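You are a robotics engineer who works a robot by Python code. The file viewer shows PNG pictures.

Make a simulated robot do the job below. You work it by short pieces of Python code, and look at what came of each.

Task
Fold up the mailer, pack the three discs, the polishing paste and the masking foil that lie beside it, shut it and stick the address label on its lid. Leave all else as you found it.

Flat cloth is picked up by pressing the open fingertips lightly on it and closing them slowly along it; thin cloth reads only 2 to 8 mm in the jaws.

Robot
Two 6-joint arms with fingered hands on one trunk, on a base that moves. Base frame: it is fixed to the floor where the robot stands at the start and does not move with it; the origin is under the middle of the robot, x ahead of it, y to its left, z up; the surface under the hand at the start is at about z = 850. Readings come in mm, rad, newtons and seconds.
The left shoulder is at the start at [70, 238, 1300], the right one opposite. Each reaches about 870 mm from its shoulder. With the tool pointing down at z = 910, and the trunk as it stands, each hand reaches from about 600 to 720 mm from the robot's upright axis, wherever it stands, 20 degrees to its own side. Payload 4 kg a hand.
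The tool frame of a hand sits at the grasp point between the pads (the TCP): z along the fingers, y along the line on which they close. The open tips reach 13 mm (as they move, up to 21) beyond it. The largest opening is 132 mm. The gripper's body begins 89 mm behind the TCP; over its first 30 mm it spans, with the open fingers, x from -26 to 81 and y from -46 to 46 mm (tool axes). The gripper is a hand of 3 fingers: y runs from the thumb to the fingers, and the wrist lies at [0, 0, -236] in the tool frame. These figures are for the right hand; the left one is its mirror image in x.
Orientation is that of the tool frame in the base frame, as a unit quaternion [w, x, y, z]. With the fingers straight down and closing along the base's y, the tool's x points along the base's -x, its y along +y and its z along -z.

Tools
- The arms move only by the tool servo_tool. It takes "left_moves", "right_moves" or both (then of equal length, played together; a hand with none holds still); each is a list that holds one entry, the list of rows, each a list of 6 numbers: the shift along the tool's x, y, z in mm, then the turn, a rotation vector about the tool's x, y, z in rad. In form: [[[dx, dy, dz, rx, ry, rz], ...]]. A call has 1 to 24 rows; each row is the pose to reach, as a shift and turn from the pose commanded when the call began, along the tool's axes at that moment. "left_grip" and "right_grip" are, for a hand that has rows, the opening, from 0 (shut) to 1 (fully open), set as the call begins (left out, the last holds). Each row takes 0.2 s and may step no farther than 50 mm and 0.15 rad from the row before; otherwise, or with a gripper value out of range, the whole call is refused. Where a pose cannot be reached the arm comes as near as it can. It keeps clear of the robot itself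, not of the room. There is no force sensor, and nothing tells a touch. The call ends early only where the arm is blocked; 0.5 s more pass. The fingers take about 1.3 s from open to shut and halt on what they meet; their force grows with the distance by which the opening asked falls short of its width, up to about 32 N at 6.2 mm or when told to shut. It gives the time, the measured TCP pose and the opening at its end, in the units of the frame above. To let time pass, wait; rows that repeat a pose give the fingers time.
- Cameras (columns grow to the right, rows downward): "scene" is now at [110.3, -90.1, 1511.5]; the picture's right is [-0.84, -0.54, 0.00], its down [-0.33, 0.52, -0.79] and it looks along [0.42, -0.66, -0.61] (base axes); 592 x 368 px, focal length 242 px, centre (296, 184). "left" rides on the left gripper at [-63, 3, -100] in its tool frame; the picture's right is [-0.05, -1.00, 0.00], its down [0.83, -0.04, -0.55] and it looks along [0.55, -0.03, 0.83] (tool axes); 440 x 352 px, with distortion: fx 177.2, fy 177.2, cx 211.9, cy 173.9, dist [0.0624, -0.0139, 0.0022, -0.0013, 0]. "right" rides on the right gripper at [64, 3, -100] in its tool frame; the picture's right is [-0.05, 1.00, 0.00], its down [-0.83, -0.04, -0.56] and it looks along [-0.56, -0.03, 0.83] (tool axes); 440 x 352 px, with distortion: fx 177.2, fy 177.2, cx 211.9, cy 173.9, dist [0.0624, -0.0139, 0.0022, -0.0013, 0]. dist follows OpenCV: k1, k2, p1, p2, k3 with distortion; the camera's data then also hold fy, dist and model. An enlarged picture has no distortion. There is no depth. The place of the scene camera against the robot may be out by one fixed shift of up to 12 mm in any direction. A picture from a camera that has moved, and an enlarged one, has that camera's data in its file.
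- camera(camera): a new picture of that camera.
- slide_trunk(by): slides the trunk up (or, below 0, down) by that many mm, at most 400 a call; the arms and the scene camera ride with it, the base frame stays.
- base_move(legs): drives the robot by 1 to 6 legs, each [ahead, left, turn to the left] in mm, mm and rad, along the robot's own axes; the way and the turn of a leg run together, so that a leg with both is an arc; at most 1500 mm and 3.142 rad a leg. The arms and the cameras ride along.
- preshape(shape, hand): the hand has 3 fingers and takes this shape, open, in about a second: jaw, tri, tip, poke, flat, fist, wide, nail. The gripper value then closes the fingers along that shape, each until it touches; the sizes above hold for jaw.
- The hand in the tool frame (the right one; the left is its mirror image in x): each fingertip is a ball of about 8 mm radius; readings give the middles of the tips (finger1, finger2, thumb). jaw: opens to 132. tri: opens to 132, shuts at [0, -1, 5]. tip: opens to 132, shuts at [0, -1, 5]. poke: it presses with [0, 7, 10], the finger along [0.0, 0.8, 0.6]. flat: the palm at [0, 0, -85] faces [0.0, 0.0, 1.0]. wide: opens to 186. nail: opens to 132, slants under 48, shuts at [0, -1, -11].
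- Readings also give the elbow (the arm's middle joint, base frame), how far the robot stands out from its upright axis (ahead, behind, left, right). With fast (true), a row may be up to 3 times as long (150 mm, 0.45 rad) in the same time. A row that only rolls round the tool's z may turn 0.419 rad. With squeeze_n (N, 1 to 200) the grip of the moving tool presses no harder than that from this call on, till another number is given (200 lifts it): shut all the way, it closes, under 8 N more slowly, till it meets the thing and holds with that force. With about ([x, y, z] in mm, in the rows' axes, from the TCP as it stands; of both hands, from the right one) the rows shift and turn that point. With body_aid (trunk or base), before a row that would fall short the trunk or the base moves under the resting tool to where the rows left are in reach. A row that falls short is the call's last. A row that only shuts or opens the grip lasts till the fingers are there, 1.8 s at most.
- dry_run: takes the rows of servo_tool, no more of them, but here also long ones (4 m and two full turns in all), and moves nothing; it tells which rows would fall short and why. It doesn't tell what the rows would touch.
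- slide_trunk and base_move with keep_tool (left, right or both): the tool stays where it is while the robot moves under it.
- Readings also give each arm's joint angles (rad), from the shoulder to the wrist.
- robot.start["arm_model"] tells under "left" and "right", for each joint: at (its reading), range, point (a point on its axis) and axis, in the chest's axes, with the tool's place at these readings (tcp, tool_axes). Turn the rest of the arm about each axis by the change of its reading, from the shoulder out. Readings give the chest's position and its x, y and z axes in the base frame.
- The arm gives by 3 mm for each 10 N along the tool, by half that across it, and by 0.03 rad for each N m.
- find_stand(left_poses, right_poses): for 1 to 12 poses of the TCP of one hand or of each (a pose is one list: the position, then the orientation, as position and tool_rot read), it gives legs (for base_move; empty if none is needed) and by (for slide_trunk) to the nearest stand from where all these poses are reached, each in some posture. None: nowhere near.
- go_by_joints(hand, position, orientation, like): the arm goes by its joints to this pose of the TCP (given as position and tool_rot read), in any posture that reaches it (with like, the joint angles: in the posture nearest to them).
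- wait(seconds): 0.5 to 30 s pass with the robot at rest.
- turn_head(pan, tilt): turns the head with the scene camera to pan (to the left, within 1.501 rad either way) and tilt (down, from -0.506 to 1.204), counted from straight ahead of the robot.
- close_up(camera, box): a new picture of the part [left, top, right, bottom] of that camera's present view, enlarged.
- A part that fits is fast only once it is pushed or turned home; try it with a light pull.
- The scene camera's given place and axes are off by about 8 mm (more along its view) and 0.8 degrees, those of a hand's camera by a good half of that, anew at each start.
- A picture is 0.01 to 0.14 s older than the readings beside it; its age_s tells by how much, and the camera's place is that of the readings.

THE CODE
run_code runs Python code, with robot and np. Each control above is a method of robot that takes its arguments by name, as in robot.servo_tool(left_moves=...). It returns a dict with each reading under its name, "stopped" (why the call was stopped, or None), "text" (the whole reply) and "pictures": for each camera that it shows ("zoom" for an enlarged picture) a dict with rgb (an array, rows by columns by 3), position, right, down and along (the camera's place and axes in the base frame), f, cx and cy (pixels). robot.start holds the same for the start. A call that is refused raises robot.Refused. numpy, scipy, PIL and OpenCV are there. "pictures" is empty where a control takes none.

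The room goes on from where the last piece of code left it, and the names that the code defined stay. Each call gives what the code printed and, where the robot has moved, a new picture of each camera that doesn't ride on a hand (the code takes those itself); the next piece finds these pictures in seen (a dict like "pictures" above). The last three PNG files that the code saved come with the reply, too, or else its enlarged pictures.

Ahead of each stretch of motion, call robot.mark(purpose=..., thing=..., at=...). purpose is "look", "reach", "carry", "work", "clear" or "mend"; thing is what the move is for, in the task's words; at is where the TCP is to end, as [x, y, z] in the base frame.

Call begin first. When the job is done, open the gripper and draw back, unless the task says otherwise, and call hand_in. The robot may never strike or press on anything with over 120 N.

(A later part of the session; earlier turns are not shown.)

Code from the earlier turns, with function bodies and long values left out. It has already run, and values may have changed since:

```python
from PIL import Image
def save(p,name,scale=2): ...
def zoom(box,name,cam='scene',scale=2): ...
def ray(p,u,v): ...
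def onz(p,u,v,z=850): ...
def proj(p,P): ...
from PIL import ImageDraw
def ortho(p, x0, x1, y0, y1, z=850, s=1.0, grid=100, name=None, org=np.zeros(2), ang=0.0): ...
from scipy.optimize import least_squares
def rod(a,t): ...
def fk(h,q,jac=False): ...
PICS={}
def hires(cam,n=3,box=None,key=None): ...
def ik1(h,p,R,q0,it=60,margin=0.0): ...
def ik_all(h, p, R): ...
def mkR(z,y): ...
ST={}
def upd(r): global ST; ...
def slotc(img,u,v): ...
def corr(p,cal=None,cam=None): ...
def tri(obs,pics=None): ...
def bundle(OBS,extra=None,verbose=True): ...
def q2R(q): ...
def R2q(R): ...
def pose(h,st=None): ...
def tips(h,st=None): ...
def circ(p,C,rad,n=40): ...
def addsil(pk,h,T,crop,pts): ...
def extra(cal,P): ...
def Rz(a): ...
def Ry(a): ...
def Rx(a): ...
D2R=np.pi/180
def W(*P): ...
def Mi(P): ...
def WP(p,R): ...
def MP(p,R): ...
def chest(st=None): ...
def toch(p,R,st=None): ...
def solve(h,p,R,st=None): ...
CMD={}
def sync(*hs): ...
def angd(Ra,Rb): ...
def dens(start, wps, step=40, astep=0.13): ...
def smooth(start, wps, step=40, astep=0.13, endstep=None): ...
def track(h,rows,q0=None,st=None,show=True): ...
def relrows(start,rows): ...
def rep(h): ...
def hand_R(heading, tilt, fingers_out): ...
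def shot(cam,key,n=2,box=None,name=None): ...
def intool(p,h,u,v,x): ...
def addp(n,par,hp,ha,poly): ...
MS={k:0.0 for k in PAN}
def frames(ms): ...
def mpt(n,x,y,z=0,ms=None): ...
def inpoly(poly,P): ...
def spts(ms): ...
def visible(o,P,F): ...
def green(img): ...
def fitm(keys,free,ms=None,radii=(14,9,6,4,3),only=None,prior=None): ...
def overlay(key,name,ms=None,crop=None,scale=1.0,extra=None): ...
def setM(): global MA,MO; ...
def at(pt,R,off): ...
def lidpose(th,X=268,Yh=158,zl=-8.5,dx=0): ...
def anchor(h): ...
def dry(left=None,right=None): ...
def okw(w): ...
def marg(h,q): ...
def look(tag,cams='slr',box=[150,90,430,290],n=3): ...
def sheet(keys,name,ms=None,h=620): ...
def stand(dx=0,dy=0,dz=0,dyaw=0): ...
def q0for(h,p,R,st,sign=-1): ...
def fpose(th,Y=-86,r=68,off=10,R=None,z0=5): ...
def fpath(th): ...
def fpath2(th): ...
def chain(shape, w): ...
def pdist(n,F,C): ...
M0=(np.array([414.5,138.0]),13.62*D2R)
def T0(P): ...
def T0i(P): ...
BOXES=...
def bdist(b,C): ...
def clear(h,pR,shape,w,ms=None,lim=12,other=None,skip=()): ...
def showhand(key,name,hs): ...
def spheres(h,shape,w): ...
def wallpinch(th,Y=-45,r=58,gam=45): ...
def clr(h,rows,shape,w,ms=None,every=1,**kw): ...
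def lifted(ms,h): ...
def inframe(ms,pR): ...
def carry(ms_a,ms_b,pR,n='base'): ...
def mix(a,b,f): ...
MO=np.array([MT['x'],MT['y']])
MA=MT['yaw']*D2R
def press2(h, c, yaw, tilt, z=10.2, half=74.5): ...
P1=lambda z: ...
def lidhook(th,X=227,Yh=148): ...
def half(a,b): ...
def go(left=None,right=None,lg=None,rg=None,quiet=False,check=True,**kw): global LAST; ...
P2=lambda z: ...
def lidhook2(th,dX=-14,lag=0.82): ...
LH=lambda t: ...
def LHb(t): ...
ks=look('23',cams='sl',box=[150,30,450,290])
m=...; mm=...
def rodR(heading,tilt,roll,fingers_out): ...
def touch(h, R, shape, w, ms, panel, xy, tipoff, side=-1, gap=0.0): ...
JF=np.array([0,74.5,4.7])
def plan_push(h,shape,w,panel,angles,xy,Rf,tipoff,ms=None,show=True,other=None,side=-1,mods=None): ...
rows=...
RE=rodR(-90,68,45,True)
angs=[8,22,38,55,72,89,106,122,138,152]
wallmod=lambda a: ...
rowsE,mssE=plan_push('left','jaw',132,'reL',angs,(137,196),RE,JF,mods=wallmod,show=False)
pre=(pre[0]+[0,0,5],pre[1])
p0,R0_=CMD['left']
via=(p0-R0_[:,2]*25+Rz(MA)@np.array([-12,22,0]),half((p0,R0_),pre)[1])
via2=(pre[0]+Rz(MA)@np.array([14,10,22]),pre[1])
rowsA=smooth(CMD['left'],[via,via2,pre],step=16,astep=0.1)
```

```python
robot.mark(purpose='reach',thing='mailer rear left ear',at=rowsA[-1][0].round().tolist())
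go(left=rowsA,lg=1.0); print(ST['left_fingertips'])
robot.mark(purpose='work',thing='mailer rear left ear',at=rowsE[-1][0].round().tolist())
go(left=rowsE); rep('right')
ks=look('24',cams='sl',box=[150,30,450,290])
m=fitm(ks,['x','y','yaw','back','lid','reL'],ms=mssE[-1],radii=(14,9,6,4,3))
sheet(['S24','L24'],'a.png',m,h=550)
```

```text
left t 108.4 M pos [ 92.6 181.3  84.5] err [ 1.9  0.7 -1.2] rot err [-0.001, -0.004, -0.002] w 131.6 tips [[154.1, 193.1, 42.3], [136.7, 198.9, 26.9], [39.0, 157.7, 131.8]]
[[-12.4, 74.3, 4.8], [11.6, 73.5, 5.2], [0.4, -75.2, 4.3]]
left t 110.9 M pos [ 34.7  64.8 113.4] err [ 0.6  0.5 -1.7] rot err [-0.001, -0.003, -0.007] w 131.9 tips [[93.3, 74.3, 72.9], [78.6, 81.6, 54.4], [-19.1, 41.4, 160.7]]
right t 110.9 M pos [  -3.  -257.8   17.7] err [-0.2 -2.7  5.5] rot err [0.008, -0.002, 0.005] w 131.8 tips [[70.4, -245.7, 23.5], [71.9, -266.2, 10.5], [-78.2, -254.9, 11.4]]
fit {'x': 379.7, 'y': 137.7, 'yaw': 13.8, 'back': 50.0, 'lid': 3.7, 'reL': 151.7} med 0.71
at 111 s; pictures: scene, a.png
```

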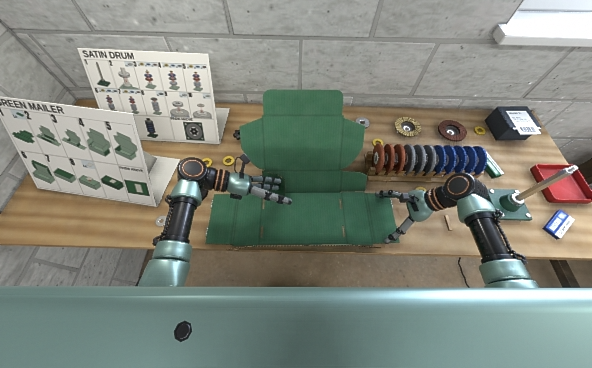

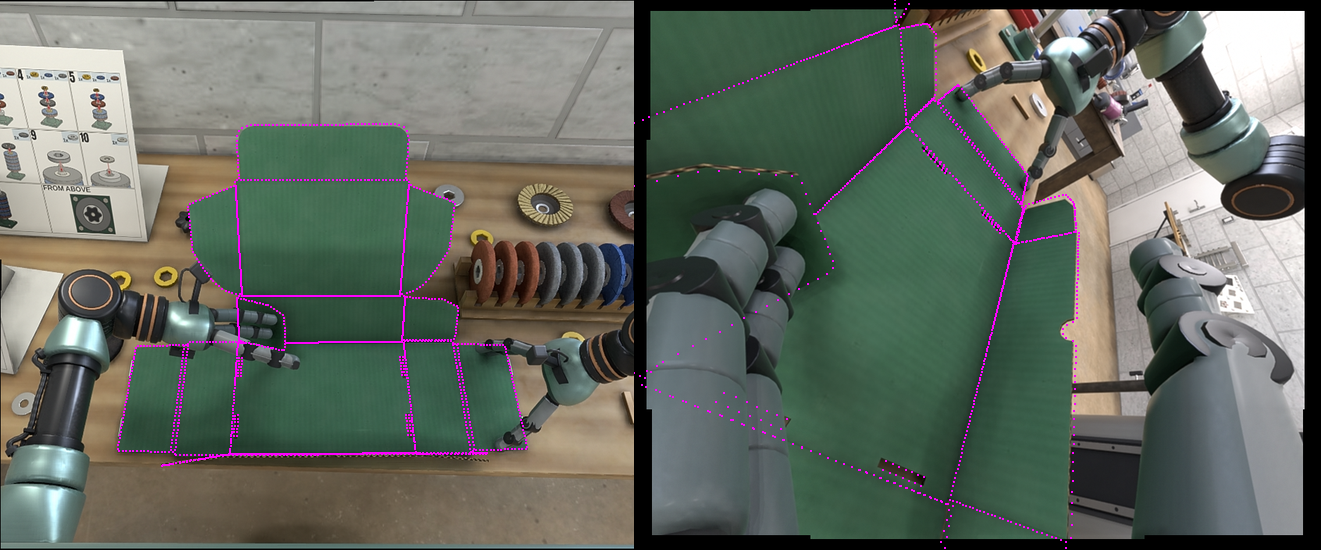

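```python
MS.update(reL=75,back=60.5)
def fr(pt,R=RE,off=JF): return WP(*at(pt,R,off))
back_rows=[touch('left',Rz(MA)@RE,'jaw',132,dict(MS,reL=a,back=60.5+6*np.cos(a*D2R)*(a>90)),'reL',(137,196),JF)[0] for a in (130,108,86)]
angsF=[0,14,30,47,64,81,98,115,131,146,156]
fmod=lambda a:{'front':74+6*np.cos(a*D2R)*min(1,(a+9)/25)-3*(a>120)}
rowsF,mssF=plan_push('left','jaw',132,'feL',angsF,(-136,196),RE,JF,mods=fmod)
preF=touch('left',Rz(MA)@RE,'jaw',132,MS,'feL',(-136,198),JF,gap=6)[0]; print(Mi(preF[0]+preF[1]@JF))
rowsB=back_rows+smooth(back_rows[-1],[fr([20,195,78]),fr([-70,236,72]),fr([-135,238,58]),fr([-150,215,50]),preF],step=30)
clr('left',rowsB[3:],'jaw',132,lim=10); track('left',rowsB+rowsF)
```

```text
0 f1tip 20 [-120.0, 196.0, 42.0] []
    14 f1tip 20 [-102.0, 199.0, 46.0] []
    30 f1tip 19 [-84.0, 197.0, 50.0] []
    47 f1tip 18 [-66.0, 189.0, 54.0] []
    64 f1tip 17 [-51.0, 175.0, 58.0] []
    81 f1tip 14 [-42.0, 155.0, 62.0] []
    98 f1tip 11 [-40.0, 133.0, 65.0] []
   115 f2tip 11 [-44.0, 114.0, 66.0] []
   131 f2tip 14 [-54.0, 99.0, 67.0] []
   146 f2tip 17 [-63.0, 87.0, 64.0] []
   156 f2tip 18 [-70.0, 79.0, 62.0] []
[-139.78  192.72   35.28]
  0 [(7.8, 'f1tip', 'reL')]
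  9 [(6.0, 'f1d', 'feL')]
left rows 24 err 0.0 min margin 0.23 at 23 [-0.41  0.09  0.    1.93  1.27 -1.52  0.76] max step 0.14 end [-0.41  0.09  0.    1.93  1.27 -1.52  0.76]
at 111 s; pictures: none, as the robot has not moved
```

```python
robot.mark(purpose='reach',thing='mailer front left ear',at=rowsB[-1][0].round().tolist())
go(left=rowsB,quiet=True)
robot.mark(purpose='work',thing='mailer front left ear',at=rowsF[-1][0].round().tolist())
go(left=rowsF); rep('right')
ks=look('25',cams='sl',box=[150,30,450,290])
m=dict(mssF[-1]); m.update(feL=150,front=66)
m=fitm(ks,['x','y','yaw','back','lid','reL','front','feL'],ms=m,radii=(14,9,6,4,3))
sheet(['S25','L25'],'a.png',m,h=550)
```

```text
left t 116.8 M pos [-124.5   65.2  112.4] err [-2.3  1.4  0.3] rot err [-0.003, -0.003, -0.003] w 131.4 tips [[-63.9, 77.0, 69.4], [-80.4, 82.7, 54.6], [-178.2, 41.6, 159.7]]
right t 116.8 M pos [  -2.8 -257.4   17.3] err [-0.  -2.3  5.1] rot err [0.007, -0.004, -0.0] w 129.8 tips [[70.7, -245.7, 23.2], [72.1, -266.2, 10.2], [-77.7, -253.6, 9.8]]
fit {'x': 379.5, 'y': 138.3, 'yaw': 13.4, 'back': 51.3, 'lid': -1.8, 'reL': 76.0, 'front': 65.8, 'feL': 156.2} med 0.60
at 117 s; pictures: scene, a.png
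```

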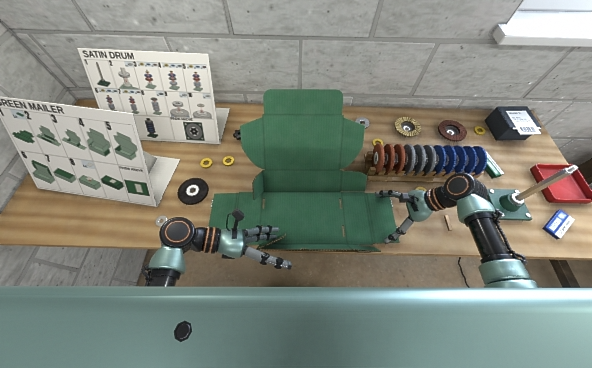

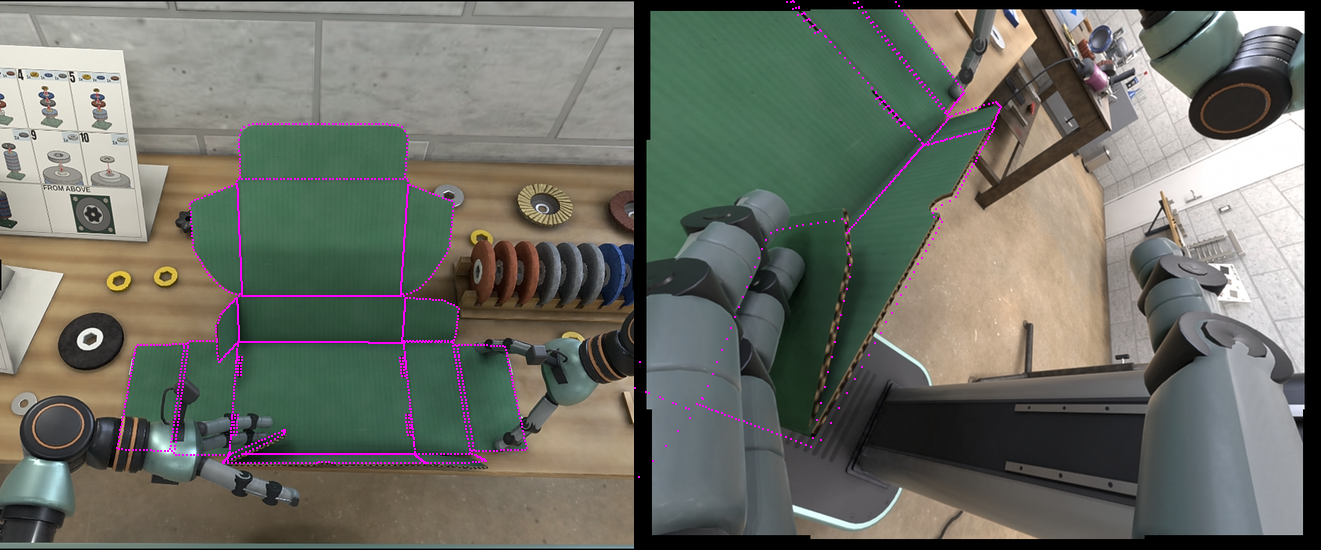

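```python
MS.update(x=m['x'],y=m['y'],yaw=m['yaw'],back=51.3,lid=2,reL=76,feL=76,front=70); setM()
back_rows=[touch('left',Rz(MA)@RE,'jaw',132,dict(MS,feL=a,front=68),'feL',(-136,196),JF)[0] for a in (134,112,90)]
PL=lambda z,dx=0:WP(*press2('left',(dx,256),180,33,z=z))
print(MP(*PL(10))[1][:,1],RE[:,1])
PL=lambda z,dx=0:WP(*press2('left',(dx,256),0,33,z=z))
rowsB=back_rows+smooth(back_rows[-1],[fr([-45,200,75]),PL(60,-20)],step=25,astep=0.13)
clr('left',rowsB[3:],'jaw',132,lim=10); track('left',rowsB)
robot.mark(purpose='clear',thing='mailer front left ear',at=rowsB[-1][0].round().tolist())
go(left=rowsB)
ks=look('26',cams='sl',box=[150,30,450,290])
m=fitm(ks,['x','y','yaw','back','lid','reL','front','feL','feR'],radii=(14,9,6,4,3))
sheet(['S26','L26'],'a.png',m,h=550)
```

```text
[-1.    0.    0.05] [ 0.71  0.26 -0.66]
  0 [(3.6, 'f1tip', 'feL')]
left rows 14 err 0.0 min margin 0.31 at 0 [-0.36  0.17  0.    1.9   1.34 -1.51  0.78] max step 0.14 end [-0.13  0.47  0.    1.82  1.03 -1.54  0.12]
left t 120.2 M pos [-18.9 254.3  66.5] err [ 1.4  0.9 -0.7] rot err [0.002, -0.003, -0.008] w 131.9 tips [[55.1, 241.4, 72.3], [55.3, 260.6, 59.6], [-93.8, 252.9, 58.8]]
fit {'x': 380.5, 'y': 136.5, 'yaw': 13.5, 'back': 52.3, 'lid': -6.6, 'reL': 74.2, 'front': 65.0, 'feL': 71.8, 'feR': -4.6} med 0.85
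at 120 s; pictures: scene, a.png
```

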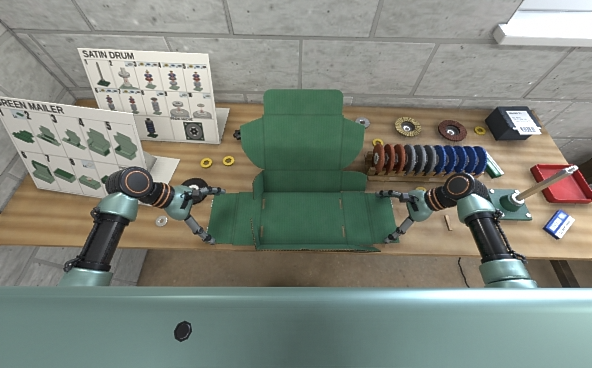

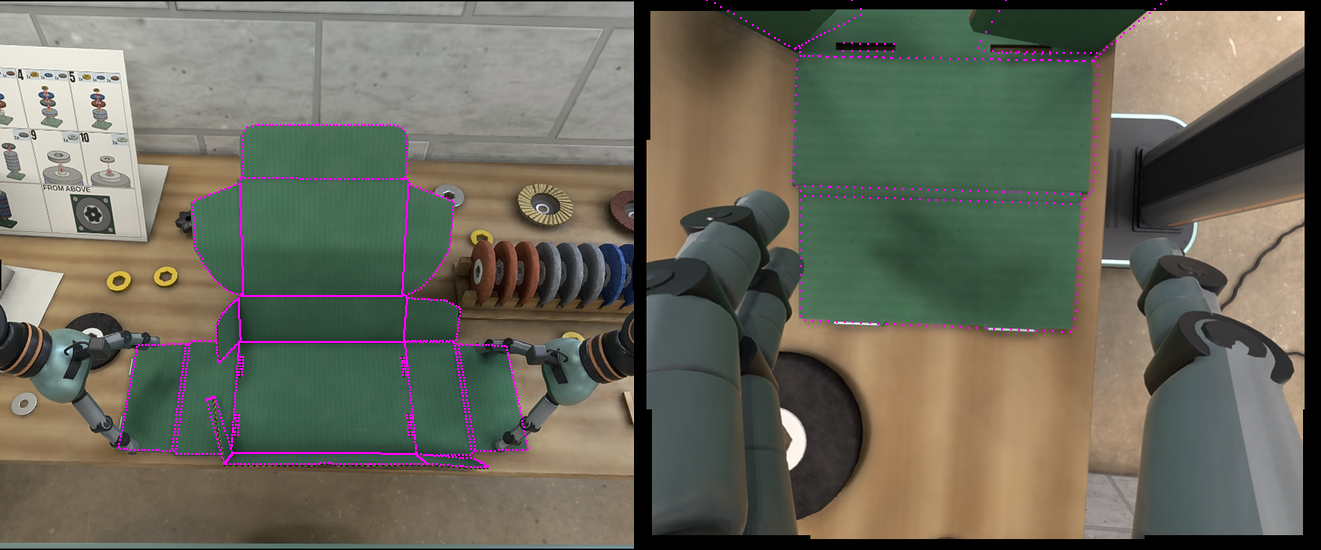

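```python
MS.update(x=m['x'],y=m['y'],yaw=m['yaw'],back=51.5,lid=-2,reL=75,feL=72,front=65,feR=-4); setM()
EDGE=[W0 for W0 in (T0i([-143.5+0.029*400+2.0,400,0]),T0i([-143.5-0.029*400+2.0,-400,0]))]
im=ortho(corr(PICS['S26']),-150,-80,-380,380,z=850,s=2,grid=20,org=MO,ang=MA)
d=ImageDraw.Draw(im); e=Mi(np.array(EDGE)); print(e)
d.line([((380-p[1])*2,(-80-p[0])*2) for p in e],fill=(255,0,0)); im.save('a.png')
im=ortho(corr(PICS['L26']),-150,-80,150,380,z=850,s=4,grid=20,org=MO,ang=MA); d=ImageDraw.Draw(im)
d.line([((380-p[1])*4,(-80-p[0])*4) for p in e],fill=(255,0,0)); im.save('b.png')
```

```text
[[ -97.62  393.13    0.  ]
 [-118.46 -406.94    0.  ]]
at 120 s; pictures: a.png, b.png
```

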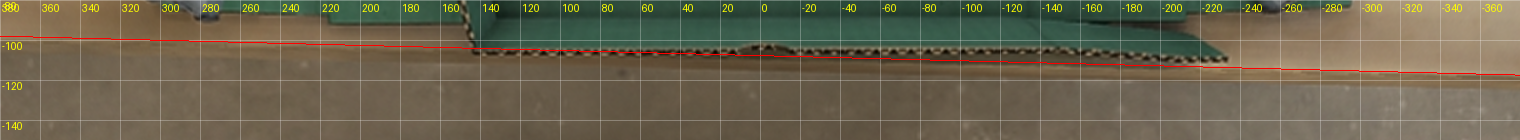

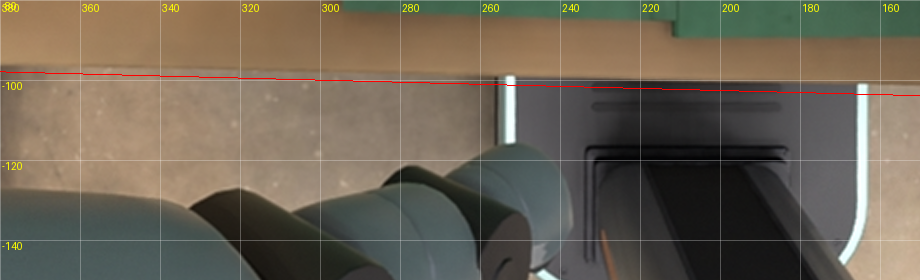

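```python
MT=dict(MS); c_=W(-61,0,0); MT.update(x=c_[0],y=c_[1],yaw=MS['yaw']-1.5)
g=(CMD['right'][0]+[0,0,1.5],CMD['right'][1])
rows=[carry(MS,mix(MS,MT,f),g) for f in (0.0,0.1,0.27,0.47,0.67,0.85,0.96,1.0)]; track('right',rows)
robot.mark(purpose='work',thing='mailer',at=rows[-1][0].round().tolist())
go(right=rows); print(ST['right_fingertips'])
ks=look('27',box=[150,60,450,290])
m=fitm(ks,['x','y','yaw','z','pitch','roll'],ms=MT,radii=(20,14,9,6,4,3)); print(MT['x'],MT['y'],MT['yaw'])
sheet(['S27','R27'],'a.png',m,h=450)
```

```text
right rows 8 err 0.0 min margin 0.54 at 0 [-0.05  0.48  0.    1.52  1.06 -1.46 -0.09] max step 0.05 end [-0.3   0.6   0.    1.73  1.16 -1.32 -0.02]
right t 122.1 M pos [ -66.1 -253.9   16.7] err [4. 1. 3.] rot err [0.003, 0.0, 0.0] w 129.6 tips [[7.6, -243.7, 22.3], [6.9, -264.0, 9.0], [-135.4, -247.7, 8.6]]
[[12.0, 73.5, 5.4], [-12.3, 72.9, 5.4], [0.4, -69.8, 5.9]]
fit {'x': 344.6, 'y': 128.1, 'yaw': 8.7, 'z': 854.7, 'pitch': -0.8, 'roll': 0.4} med 0.53
321.1258152521309 122.3357392815114 11.950999430875633
at 122 s; pictures: scene, a.png
```

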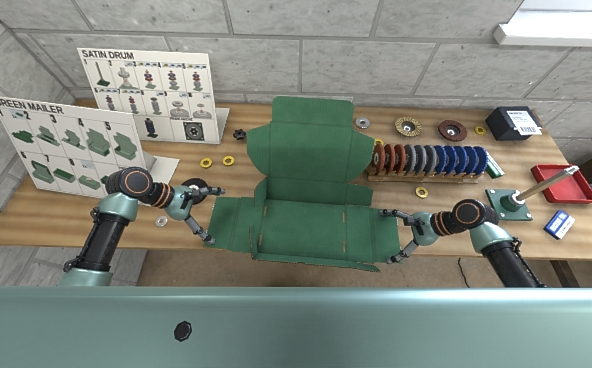

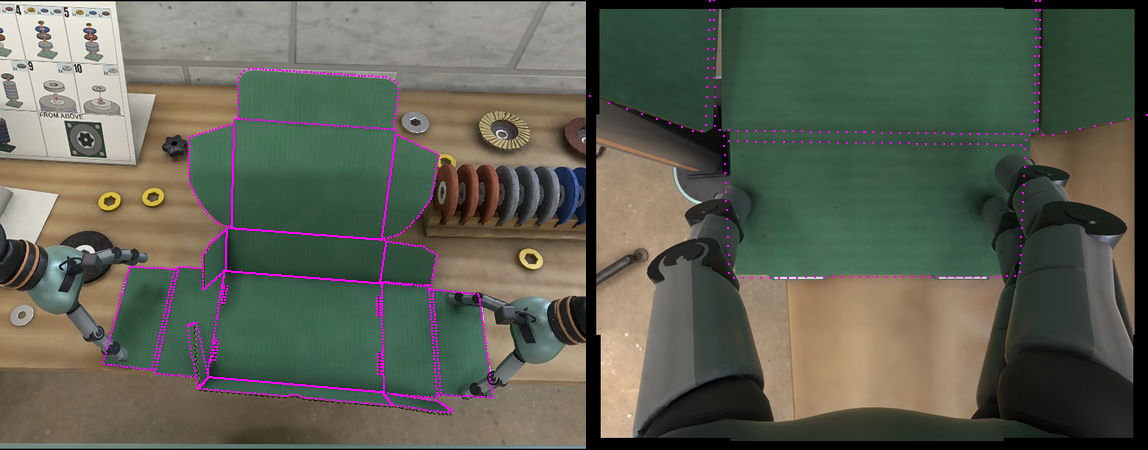

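```python
MS.update(x=m['x'],y=m['y'],yaw=m['yaw']); setM()
e=Mi(np.array(EDGE)); print('edge at Y=+-285',np.interp([-285,285],e[::-1,1],e[::-1,0]))
rowsL=smooth(CMD['left'],[PL(35,0),PL(16,0)],step=14)+[PL(11,0),PL(7.5,0),PL(6.5,0)]
clr('left',rowsL[:-3],'jaw',132,lim=5)
piv=W(0,-258,0); dyaw=3.4; MT=dict(MS); c_=piv+Rz(dyaw*D2R)@(W(0,0,0)-piv)+Rz(MA)@np.array([-5,0,0]); MT.update(x=c_[0],y=c_[1],yaw=MS['yaw']+dyaw)
fs=(0.15,0.4,0.65,0.88,1.0)
rL=[carry(MS,mix(MS,MT,f),rowsL[-1]) for f in fs]; rR=[carry(MS,mix(MS,MT,f),CMD['right']) for f in fs]
track('left',rowsL+rL)
robot.mark(purpose='reach',thing='mailer side flap',at=rowsL[-1][0].round().tolist())
go(left=rowsL)
robot.mark(purpose='work',thing='mailer',at=rL[-1][0].round().tolist())
go(left=rL,right=rR)
ks=look('28',box=[150,60,450,290])
m=fitm(ks,['x','y','yaw','z','pitch','roll'],ms=MT,radii=(20,14,9,6,4,3)); print(MT['x'],MT['y'],MT['yaw'])
MS.update(x=m['x'],y=m['y'],yaw=m['yaw']); setM()
e=Mi(np.array(EDGE)); print('edge at Y=+-285',np.interp([-285,285],e[::-1,1],e[::-1,0]),Mi(ST['chest position']))
sheet(['S28','L28'],'a.png',m,h=450)
```

```text
edge at Y=+-285 [-55.08 -87.23]
left rows 12 err 0.0 min margin 0.43 at 1 [-0.09  0.41  0.    1.72  0.99 -1.57 -0.01] max step 0.06 end [-0.22  0.43  0.    1.74  0.99 -1.45 -0.02]
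left t 124.0 M pos [ -0.  253.1  17.1] err [ 0.3 -0.2  3.4] rot err [-0.007, 0.001, -0.001] w 131.6 tips [[74.1, 240.9, 22.7], [75.3, 259.9, 9.7], [-75.7, 250.9, 9.8]]
left t 125.7 M pos [-32.3 251.9  17.2] err [ 3.4 -0.5  3.5] rot err [-0.003, 0.0, -0.007] w 131.0 tips [[42.4, 243.6, 22.8], [40.5, 263.5, 9.8], [-105.5, 244.8, 10.0]]
right t 125.7 M pos [ -15.5 -258.4   14.1] err [ 1.8 -0.7  0.4] rot err [0.01, -0.021, 0.002] w 131.6 tips [[55.9, -237.7, 21.4], [61.9, -258.3, 9.5], [-92.0, -264.5, 5.5]]
fit {'x': 330.2, 'y': 125.9, 'yaw': 11.6, 'z': 849.8, 'pitch': -0.0, 'roll': -0.3} med 0.65
324.64008086348946 124.5852438789481 12.130746770921442
edge at Y=+-285 [-54.6  -58.32] [-354.77    9.28  551.  ]
at 126 s; pictures: scene, a.png
```

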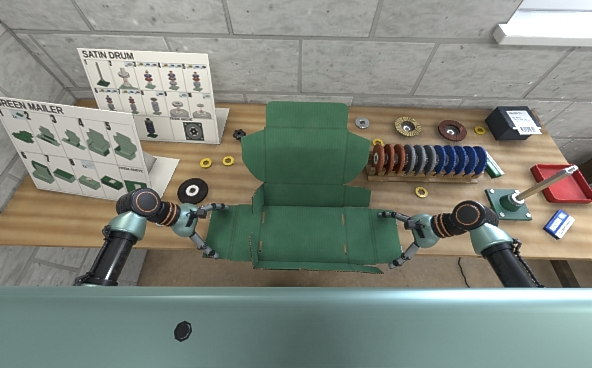

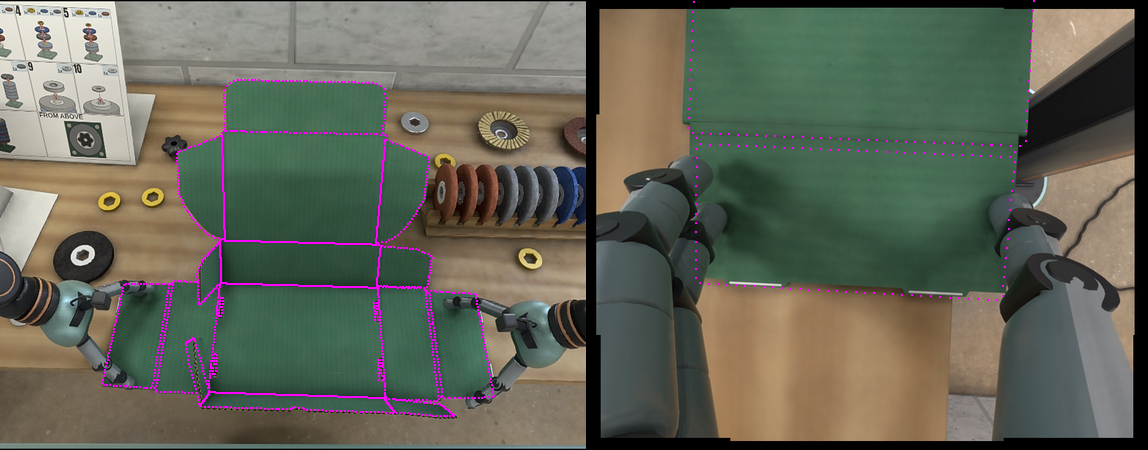

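```python
def mir(R): return np.diag([1,-1,1.])@R@np.diag([-1,1,1.])
RER=mir(RE)
p0,R0_=CMD['right']
rows=smooth(CMD['right'],[(p0+[0,0,22],R0_),WP(*press2('right',(75,-275),5,42,z=75))],step=25)
clr('right',rows[1:],'jaw',132,lim=8)
robot.mark(purpose='clear',thing='mailer side flap',at=rows[-1][0].round().tolist())
go(right=rows)
before=pose('left'); cmdL=CMD['left']
robot.mark(purpose='reach',thing='mailer rear right ear',at=W(140,-200,40).round().tolist())
r=upd(robot.base_move(legs=[[-95,22,-0.022]],keep_tool='left'))
upd(robot.wait(seconds=0.5)); anchor('right'); print(pose('left')[0]-before[0]); rep('left'); rep('right'); print(Mi(ST['chest position']),ST['robot x, y, heading'])
ks=look('29',cams='sl',box=[150,30,450,290])
m=fitm(ks,['x','y','yaw','back','front','feR'],radii=(14,9,6,4,3))
sheet(['S29','L29'],'a.png',m,h=450)
```

```text
right t 128.0 M pos [  74.7 -274.    81.7] err [ 0.3 -0.5 -0.8] rot err [0.003, 0.001, -0.001] w 131.2 tips [[146.5, -255.3, 90.0], [148.7, -273.5, 73.8], [0.1, -277.3, 74.3]]
[1.5 2.1 2.3]
left t 131.5 M pos [ -6.3 254.   18.1] err [2.1 0.8 4.4] rot err [-0.005, -0.002, -0.001] w 130.8 tips [[67.9, 242.4, 23.9], [65.9, 260.9, 9.7], [-80.0, 250.3, 9.4]]
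right t 131.5 M pos [ -26.3 -261.7   81.9] err [0. 0. 0.] rot err [0.0, 0.0, 0.0] w 131.2 tips [[45.9, -244.7, 90.3], [47.7, -263.1, 74.1], [-100.9, -263.1, 74.4]]
[-447.68   28.63  551.2 ] [-120.1, 62.1, 0.21]
fit {'x': 332.1, 'y': 122.3, 'yaw': 11.7, 'back': 48.0, 'front': 64.8, 'feR': -4.5} med 0.55
at 131 s; pictures: scene, a.png
```

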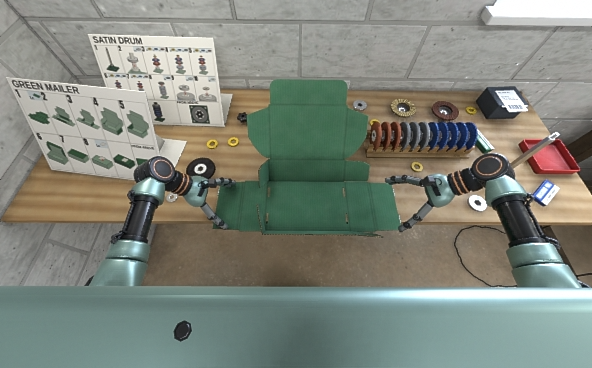

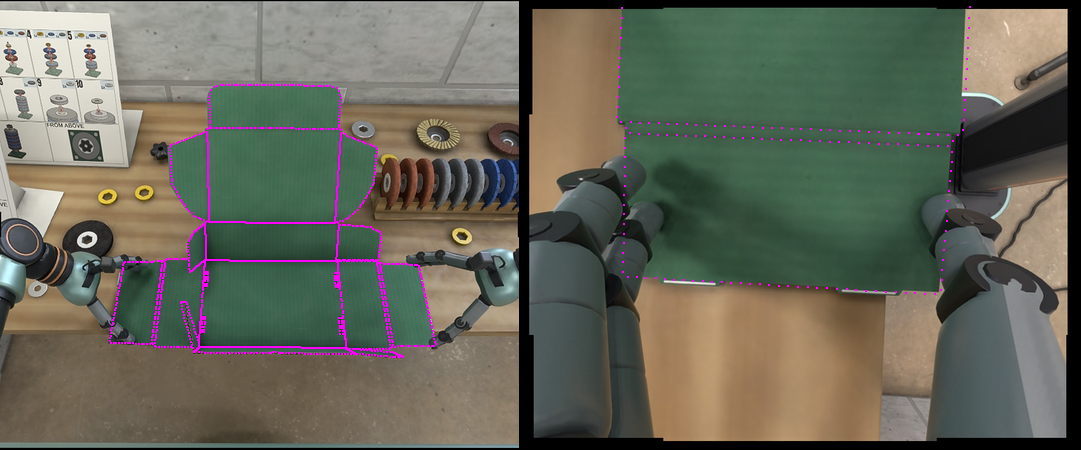

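```python
MS.update(x=m['x'],y=m['y'],yaw=m['yaw'],back=48,front=65); setM()
angs=[8,22,38,55,72,89,106,122,138,151]
wallmod=lambda a:{'back':48+9*np.sin(min(a,60)/60*np.pi/2)*(1 if a<90 else 1-(a-90)/70)}
xyR=lambda a:(148-11*min(1,a/55),-196)
rowsE,mssE=plan_push('right','jaw',132,'reR',angs,xyR,RER,JF,mods=wallmod)
pre=touch('right',Rz(MA)@RER,'jaw',132,MS,'reR',(152,-197),JF,gap=4)[0]; print(Mi(pre[0]+pre[1]@JF),clear('right',pre,'jaw',132,lim=15))
rowsA=smooth(CMD['right'],[WP(*at([115,-262,62],half(MP(*CMD['right']),(np.zeros(3),RER))[1],JF)),(pre[0]+Rz(MA)@np.array([6,-42,6]),pre[1]),pre],step=22,astep=0.11)
clr('right',rowsA,'jaw',132,lim=8); track('right',rowsA+rowsE)
```

```text
8 f2d 20 [135.0, -198.0, 38.0] []
    22 f2d 13 [113.0, -197.0, 51.0] []
    38 f2tip 9 [92.0, -188.0, 61.0] []
    55 f1tip 10 [76.0, -177.0, 67.0] []
    72 f1tip 11 [67.0, -162.0, 73.0] []
    89 f1tip 12 [61.0, -145.0, 76.0] []
   106 f1tip 13 [63.0, -126.0, 78.0] []
   122 f1tip 13 [69.0, -108.0, 77.0] []
   138 f1tip 13 [78.0, -91.0, 72.0] []
   151 f1tip 12 [89.0, -80.0, 65.0] []
[ 153.79 -197.     27.7 ] [(4.0, 'f2m', 'reR'), (11.7, 'f2tip', 'table')]
  10 [(4.0, 'f2m', 'reR')]
right rows 21 err 40.0 min margin 0.23 at 7 [ 0.69  0.39  0.    0.43  1.33 -1.78  0.16] max step 0.30 end [ 0.24  0.19  0.    1.26  1.37 -1.59  0.71]
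at 131 s; pictures: none, as the robot has not moved
```

```python
JT60=np.array([0,-38.5,4.3]); JF60=np.array([0,38.5,4.7])
for dz in (0,-30,-45,-60):
    st=stand(dz=dz); f=lambda h,pR:[(float(m_),) for m_,q in solve(h,*pR,st) if q[5]<0 and q[1]<1.5][:1]
    print(dz,'ear',f('right',pre),'hook',[f('right',WP(*at([-68,-308,-13],hand_R(80,t,False),JT60))) for t in (60,66)],'squeeze',[f('right',WP(np.array([-10,-128,z]),hand_R(90,t,False))) for t,z in ((10,35),(20,60),(35,90))],'Lear',f('left',WP(np.array([35,80,55.]),hand_R(-100,40,True)@Rz(np.pi/2))))
RER2=mir(rodR(-82,66,45,True))
pre=touch('right',Rz(MA)@RER2,'jaw',132,MS,'reR',(152,-197),JF,gap=4)[0]; print(Mi(pre[0]+pre[1]@JF),clear('right',pre,'jaw',132,lim=15),[solve('right',*pre,stand(dz=dz))[:1] for dz in (0,-30)])
```

```text
0 ear [] hook [[(0.54,)], [(0.44,)]] squeeze [[(0.04,)], [(0.17,)], [(0.27,)]] Lear [(0.03,)]
-30 ear [(0.3,)] hook [[(0.57,)], [(0.48,)]] squeeze [[(0.03,)], [(0.13,)], [(0.21,)]] Lear [(0.03,)]
-45 ear [(0.29,)] hook [[(0.58,)], [(0.5,)]] squeeze [[(0.03,)], [(0.08,)], [(0.19,)]] Lear [(0.02,)]
-60 ear [(0.28,)] hook [[(0.6,)], [(0.52,)]] squeeze [[(0.02,)], [(0.04,)], [(0.16,)]] Lear [(0.02,)]
[ 158.89 -197.     23.1 ] [(4.0, 'f2m', 'reR'), (7.2, 'f2tip', 'table')] [[(np.float64(0.46), array([ 0.57,  0.32,  0.  ,  0.59,  1.42, -1.54,  0.39]))], [(np.float64(0.45), array([ 0.49,  0.34,  0.  ,  0.81,  1.45, -1.56,  0.53]))]]
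at 131 s; pictures: none, as the robot has not moved
```

```python
Rf=lambda a:mir(rodR(-82-8*min(1,a/55),66+2*min(1,a/55),45,True))
rowsE,mssE=plan_push('right','jaw',132,'reR',angs,xyR,Rf,JF,mods=wallmod,show=False)
rowsA=smooth(CMD['right'],[WP(*at([120,-262,58],half(MP(*CMD['right']),(np.zeros(3),RER2))[1],JF)),(pre[0]+Rz(MA)@np.array([2,-42,6]),pre[1]),pre],step=22,astep=0.11)
clr('right',rowsA,'jaw',132,lim=7); track('right',rowsA+rowsE)
robot.mark(purpose='reach',thing='mailer rear right ear',at=rowsA[-1][0].round().tolist())
go(right=rowsA)
robot.mark(purpose='work',thing='mailer rear right ear',at=rowsE[-1][0].round().tolist())
go(right=rowsE); rep('left')
ks=look('30',cams='sr',box=[150,30,450,290])
m=dict(mssE[-1]); m.update(back=48)
m=fitm(ks,['x','y','yaw','back','lid','reR'],ms=m,radii=(14,9,6,4,3))
sheet(['S30','R30'],'a.png',m,h=500)
```

```text
11 [(4.0, 'f2m', 'reR')]
right rows 22 err 0.0 min margin 0.28 at 9 [ 0.72  0.37  0.    0.32  1.4  -1.59  0.25] max step 0.22 end [ 0.24  0.19  0.    1.26  1.37 -1.59  0.71]
right t 134.7 M pos [ 109.4 -173.8   70.4] err [ 0.3 -1.1 -2.7] rot err [-0.002, -0.002, 0.007] w 131.2 tips [[167.7, -194.5, 28.6], [149.4, -199.4, 13.1], [60.4, -141.3, 117.0]]
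right t 137.2 M pos [ 36.  -65.3 114.1] err [ 0.  -0.5 -1.5] rot err [-0.001, -0.002, -0.0] w 131.2 tips [[96.5, -76.7, 71.9], [79.0, -83.4, 56.1], [-16.8, -41.2, 161.6]]
left t 137.2 M pos [ -5.9 255.9  17.4] err [ 3.4 -1.2  3.7] rot err [-0.007, 0.006, -0.004] w 131.0 tips [[68.3, 244.1, 22.6], [68.4, 263.8, 9.9], [-81.3, 253.9, 10.5]]
fit {'x': 323.2, 'y': 117.5, 'yaw': 12.9, 'back': 30.1, 'lid': -2.3, 'reR': 146.2} med 1.19
at 137 s; pictures: scene, a.png
```

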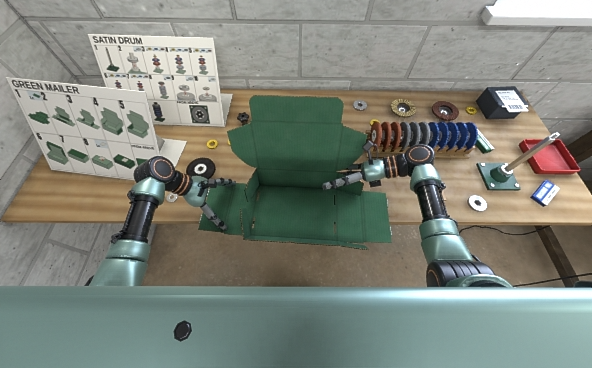

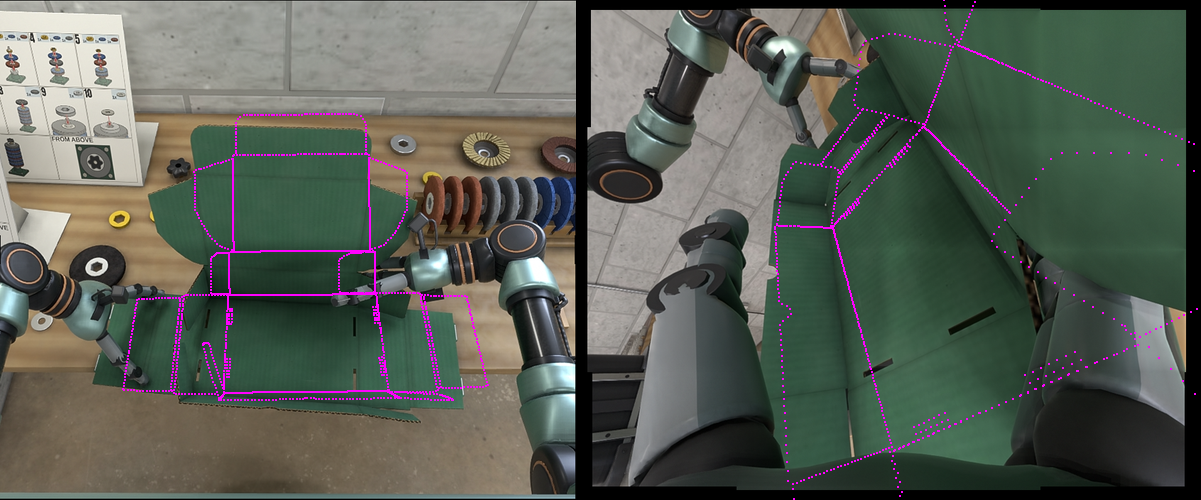

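```python
z1=zoom([270,120,418,212],'z1.png',scale=2.2)
Image.fromarray(PICS['R30']['rgb']).resize((1100,880),Image.LANCZOS).save('a.png')
shot('left','L30',2); Image.fromarray(PICS['L30']['rgb']).save('b.png')
```

```text
at 137 s; pictures: z1.png, a.png, b.png
```

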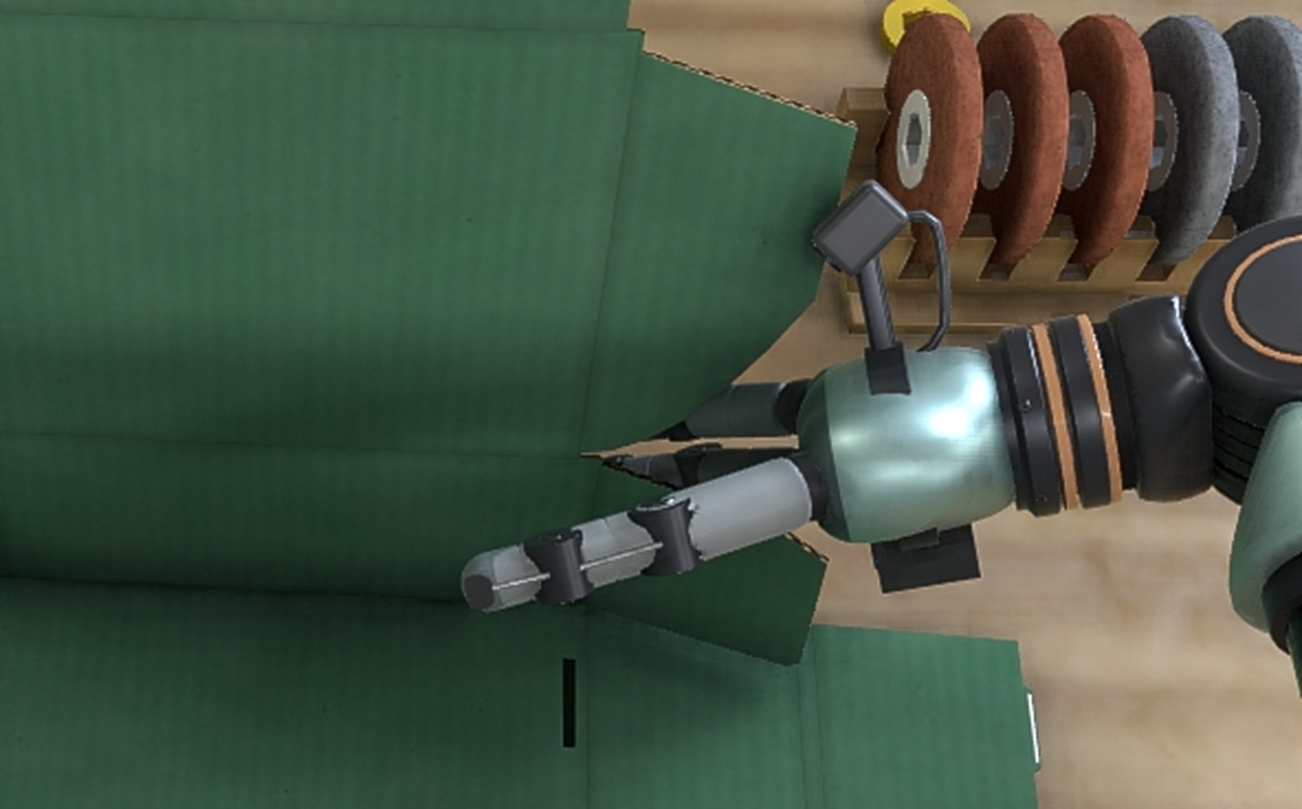

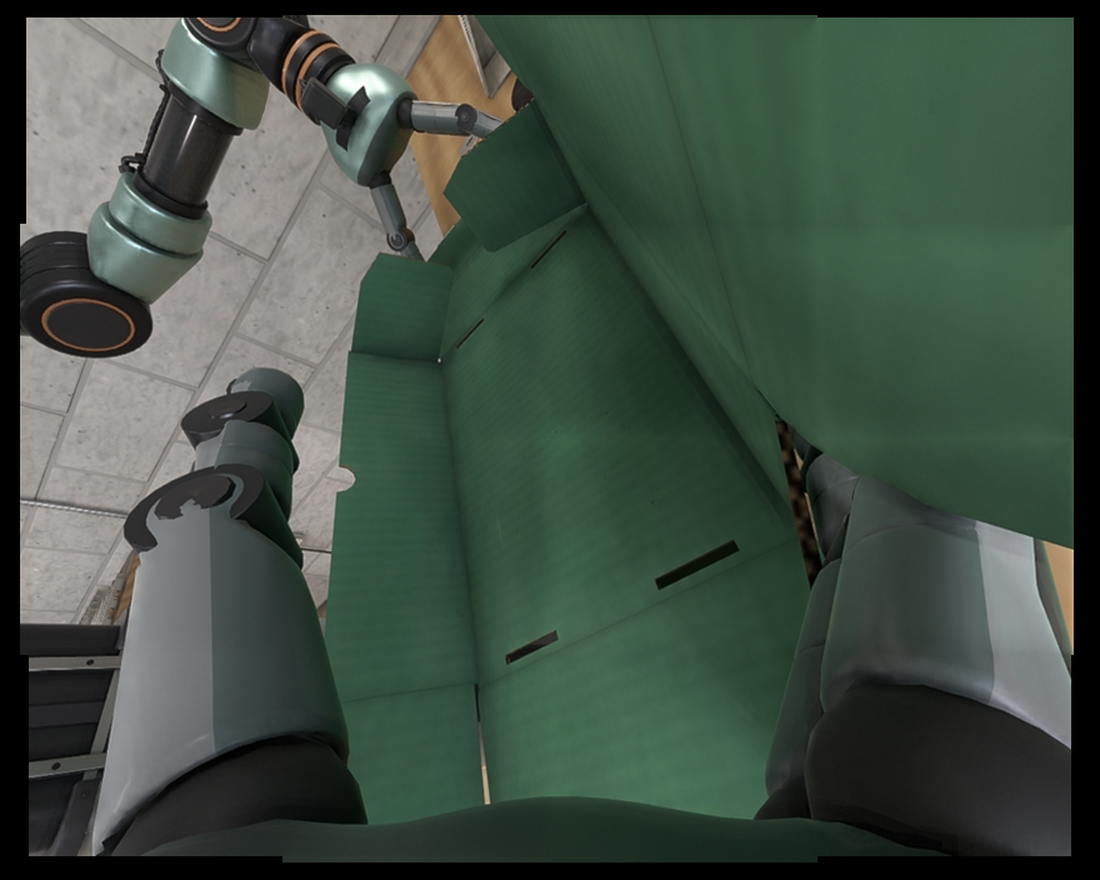

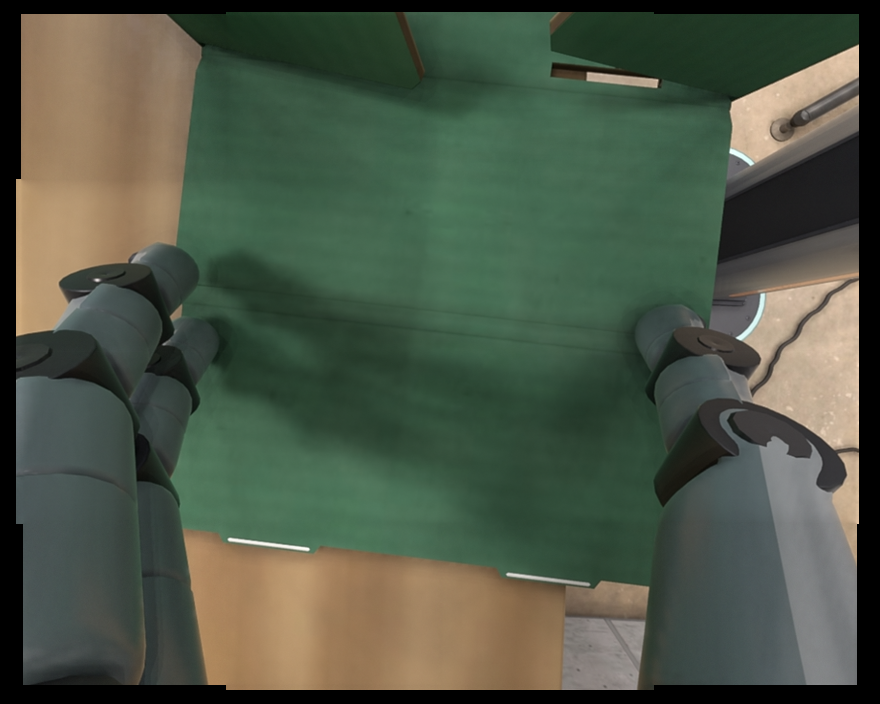

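```python
def fitpts(pts,free,ms):
    # pts: (picture, panel, (x,y), (u,v))
    def res(x):
        m=dict(ms); m.update(zip(free,x))
        return np.concatenate([proj(corr(PICS[k]),mpt(n,*xy,0,m))[0]-uv for k,n,xy,uv in pts])
    s=least_squares(res,[ms[k] for k in free]); m=dict(ms); m.update(zip(free,s.x)); print('pts',{k:round(float(m[k]),1) for k in free},np.abs(s.fun).max().round(1)); return m
sc=PICS['S30']['rgb'].shape[0]/500
pts=[('S30','inR',(84,-296),np.array([451,313])*sc),('S30','inR',(-84,-296),np.array([463,408])*sc),('S30','inL',(-84,296),np.array([92,384])*sc),('S30','duL',(312,191.5),np.array([148,194])*sc),('S30','lid',(344,-123),np.array([369,186])*sc),('S30','lid',(168.5,-123),np.array([359,270])*sc)]
m=fitpts(pts,['x','y','yaw','back','lid'],dict(MS,back=78,lid=3,reR=30))
m=fitm(['S30','R30','L30'],['x','y','yaw','back','lid','reR','front','duR','reL','feL'],ms=m,radii=(14,9,6,4,3)); m30=dict(m)
print(clear('right',pose('right'),'jaw',132,m)); rep('right'); print(T0(np.r_[m['x'],m['y'],850]))
sheet(['S30','R30'],'a.png',m,h=560)
ims=[ortho(corr(PICS[k]),-150,260,200,520,z=860,s=1.2,grid=50,org=M0[0],ang=M0[1]) for k in ('S21','S30')]
Image.fromarray(np.hstack([np.array(i) for i in ims])).save('b.png')
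```

```text
pts {'x': 301.8, 'y': 159.8, 'yaw': 8.6, 'back': 70.7, 'lid': 9.0} 6.7
fit {'x': 300.1, 'y': 160.1, 'yaw': 8.4, 'back': 76.2, 'lid': -1.6, 'reR': 16.2, 'front': 65.5, 'duR': -3.2, 'reL': 75.7, 'feL': 74.0} med 0.95
[(-10.7, 'f1m', 'duR'), (-9.5, 'f2m', 'reR'), (-6.1, 'f2d', 'back'), (5.0, 'f1d', 'lid')]
right t 137.2 M pos [ 36.  -65.3 114.1] err [ 0.  -0.5 -1.5] rot err [-0.001, -0.002, -0.0] w 131.2 tips [[96.5, -76.7, 71.9], [79.0, -83.4, 56.1], [-16.8, -41.2, 161.6]]
[-106.02   48.44    0.  ]
at 137 s; pictures: a.png, b.png
```

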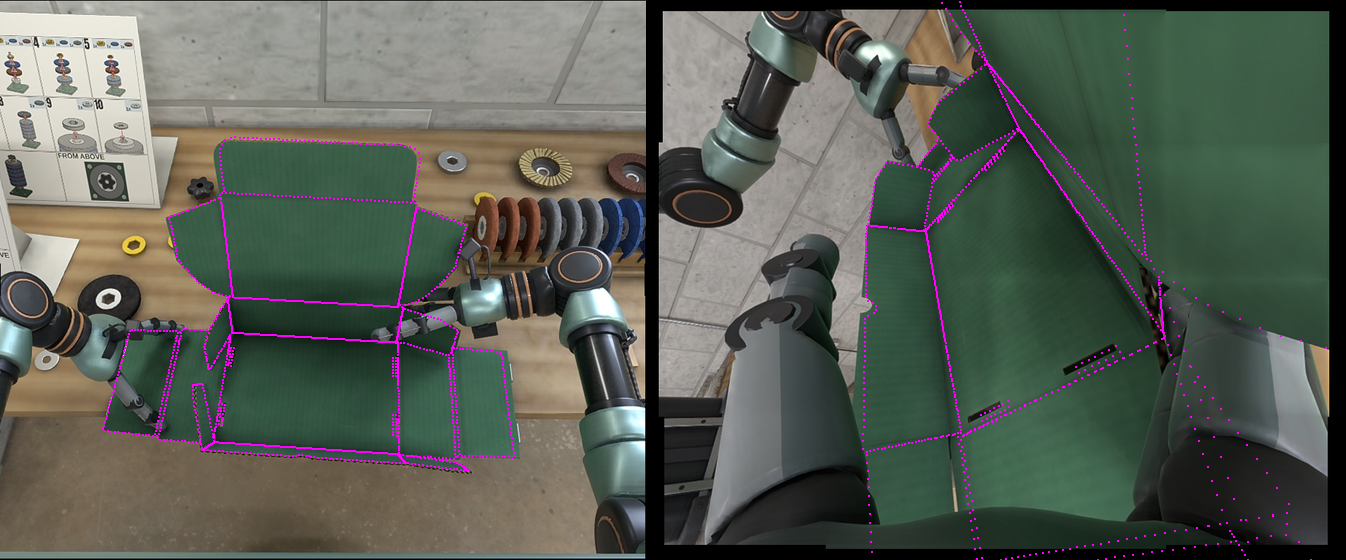

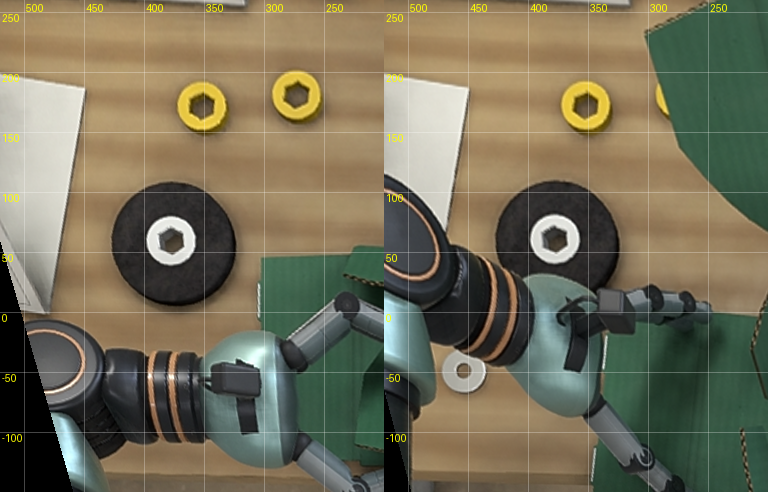

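```python
BOXES['plac2']=([-20,455,0],[215,940,275])
MS.update({k:m30[k] for k in ('x','y','yaw','back','lid','reR','front','reL','feL')}); setM()
anchor('left'); pl,Rl=CMD['left']; print(Mi(tips('left')))
Rt=Rz(MA)@Ry(1.2*D2R)@Rz(MA).T
robot.mark(purpose='mend',thing='mailer side flap',at=(pl-[0,0,5]).round().tolist())
go(left=[(pl-[0,0,2.5],Rl),(pl-[0,0,5],Rt@Rl),(pl-[0,0,5],Rt@Rl)])
p0,R0_=CMD['right']
rows=smooth(CMD['right'],[(p0+Rz(MA)@np.array([9,-22,-2]),R0_),(p0+Rz(MA)@np.array([22,-75,0]),R0_),(p0+Rz(MA)@np.array([24,-122,0]),R0_)],step=18)
clr('right',rows,'jaw',132,dict(MS,back=68),lim=3); track('right',rows)
robot.mark(purpose='mend',thing='mailer rear right ear',at=rows[-1][0].round().tolist())
go(right=rows); rep('left')
ks=look('31',box=[150,30,450,290])
m=fitm(ks,['x','y','yaw','back','lid','reR','front'],ms=dict(MS,back=62,lid=3,reR=12),radii=(25,14,9,6,4,3))
sheet(['S31','R31'],'a.png',m,h=560)
```

```text
[[ 80.57 205.39  22.62]
 [ 79.61 225.1    9.85]
 [-69.31 206.75  10.5 ]]
left t 138.3 M pos [  6.1 213.   17.1] err [ 0.3 -0.   4.7] rot err [0.002, -0.018, -0.004] w 131.3 tips [[80.9, 205.1, 22.1], [79.9, 224.8, 9.3], [-69.1, 207.0, 10.4]]
  0 [(-9.7, 'f1m', 'duR'), (-7.7, 'f2m', 'reR'), (-1.0, 'f2tip', 'back')]
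  1 [(1.9, 'f2m', 'reR'), (2.3, 'f1m', 'duR')]
right rows 7 err 0.0 min margin 0.30 at 6 [ 0.39  0.4   0.    0.94  1.52 -1.71  0.52] max step 0.08 end [ 0.39  0.4   0.    0.94  1.52 -1.71  0.52]
right t 140.9 M pos [  89.6 -226.7  114.4] err [-0.2  0.1 -1.2] rot err [-0.002, 0.001, 0.002] w 132.0 tips [[150.7, -233.9, 71.7], [135.3, -243.0, 55.9], [35.6, -205.7, 162.1]]
left t 140.9 M pos [  6.3 212.9  17.1] err [ 0.5 -0.2  4.7] rot err [0.003, -0.019, -0.002] w 131.4 tips [[81.0, 205.0, 22.1], [80.1, 224.8, 9.4], [-69.7, 205.5, 10.4]]
fit {'x': 299.2, 'y': 159.0, 'yaw': 7.5, 'back': 63.9, 'lid': 3.2, 'reR': 11.7, 'front': 65.2} med 0.92
at 141 s; pictures: scene, a.png
```

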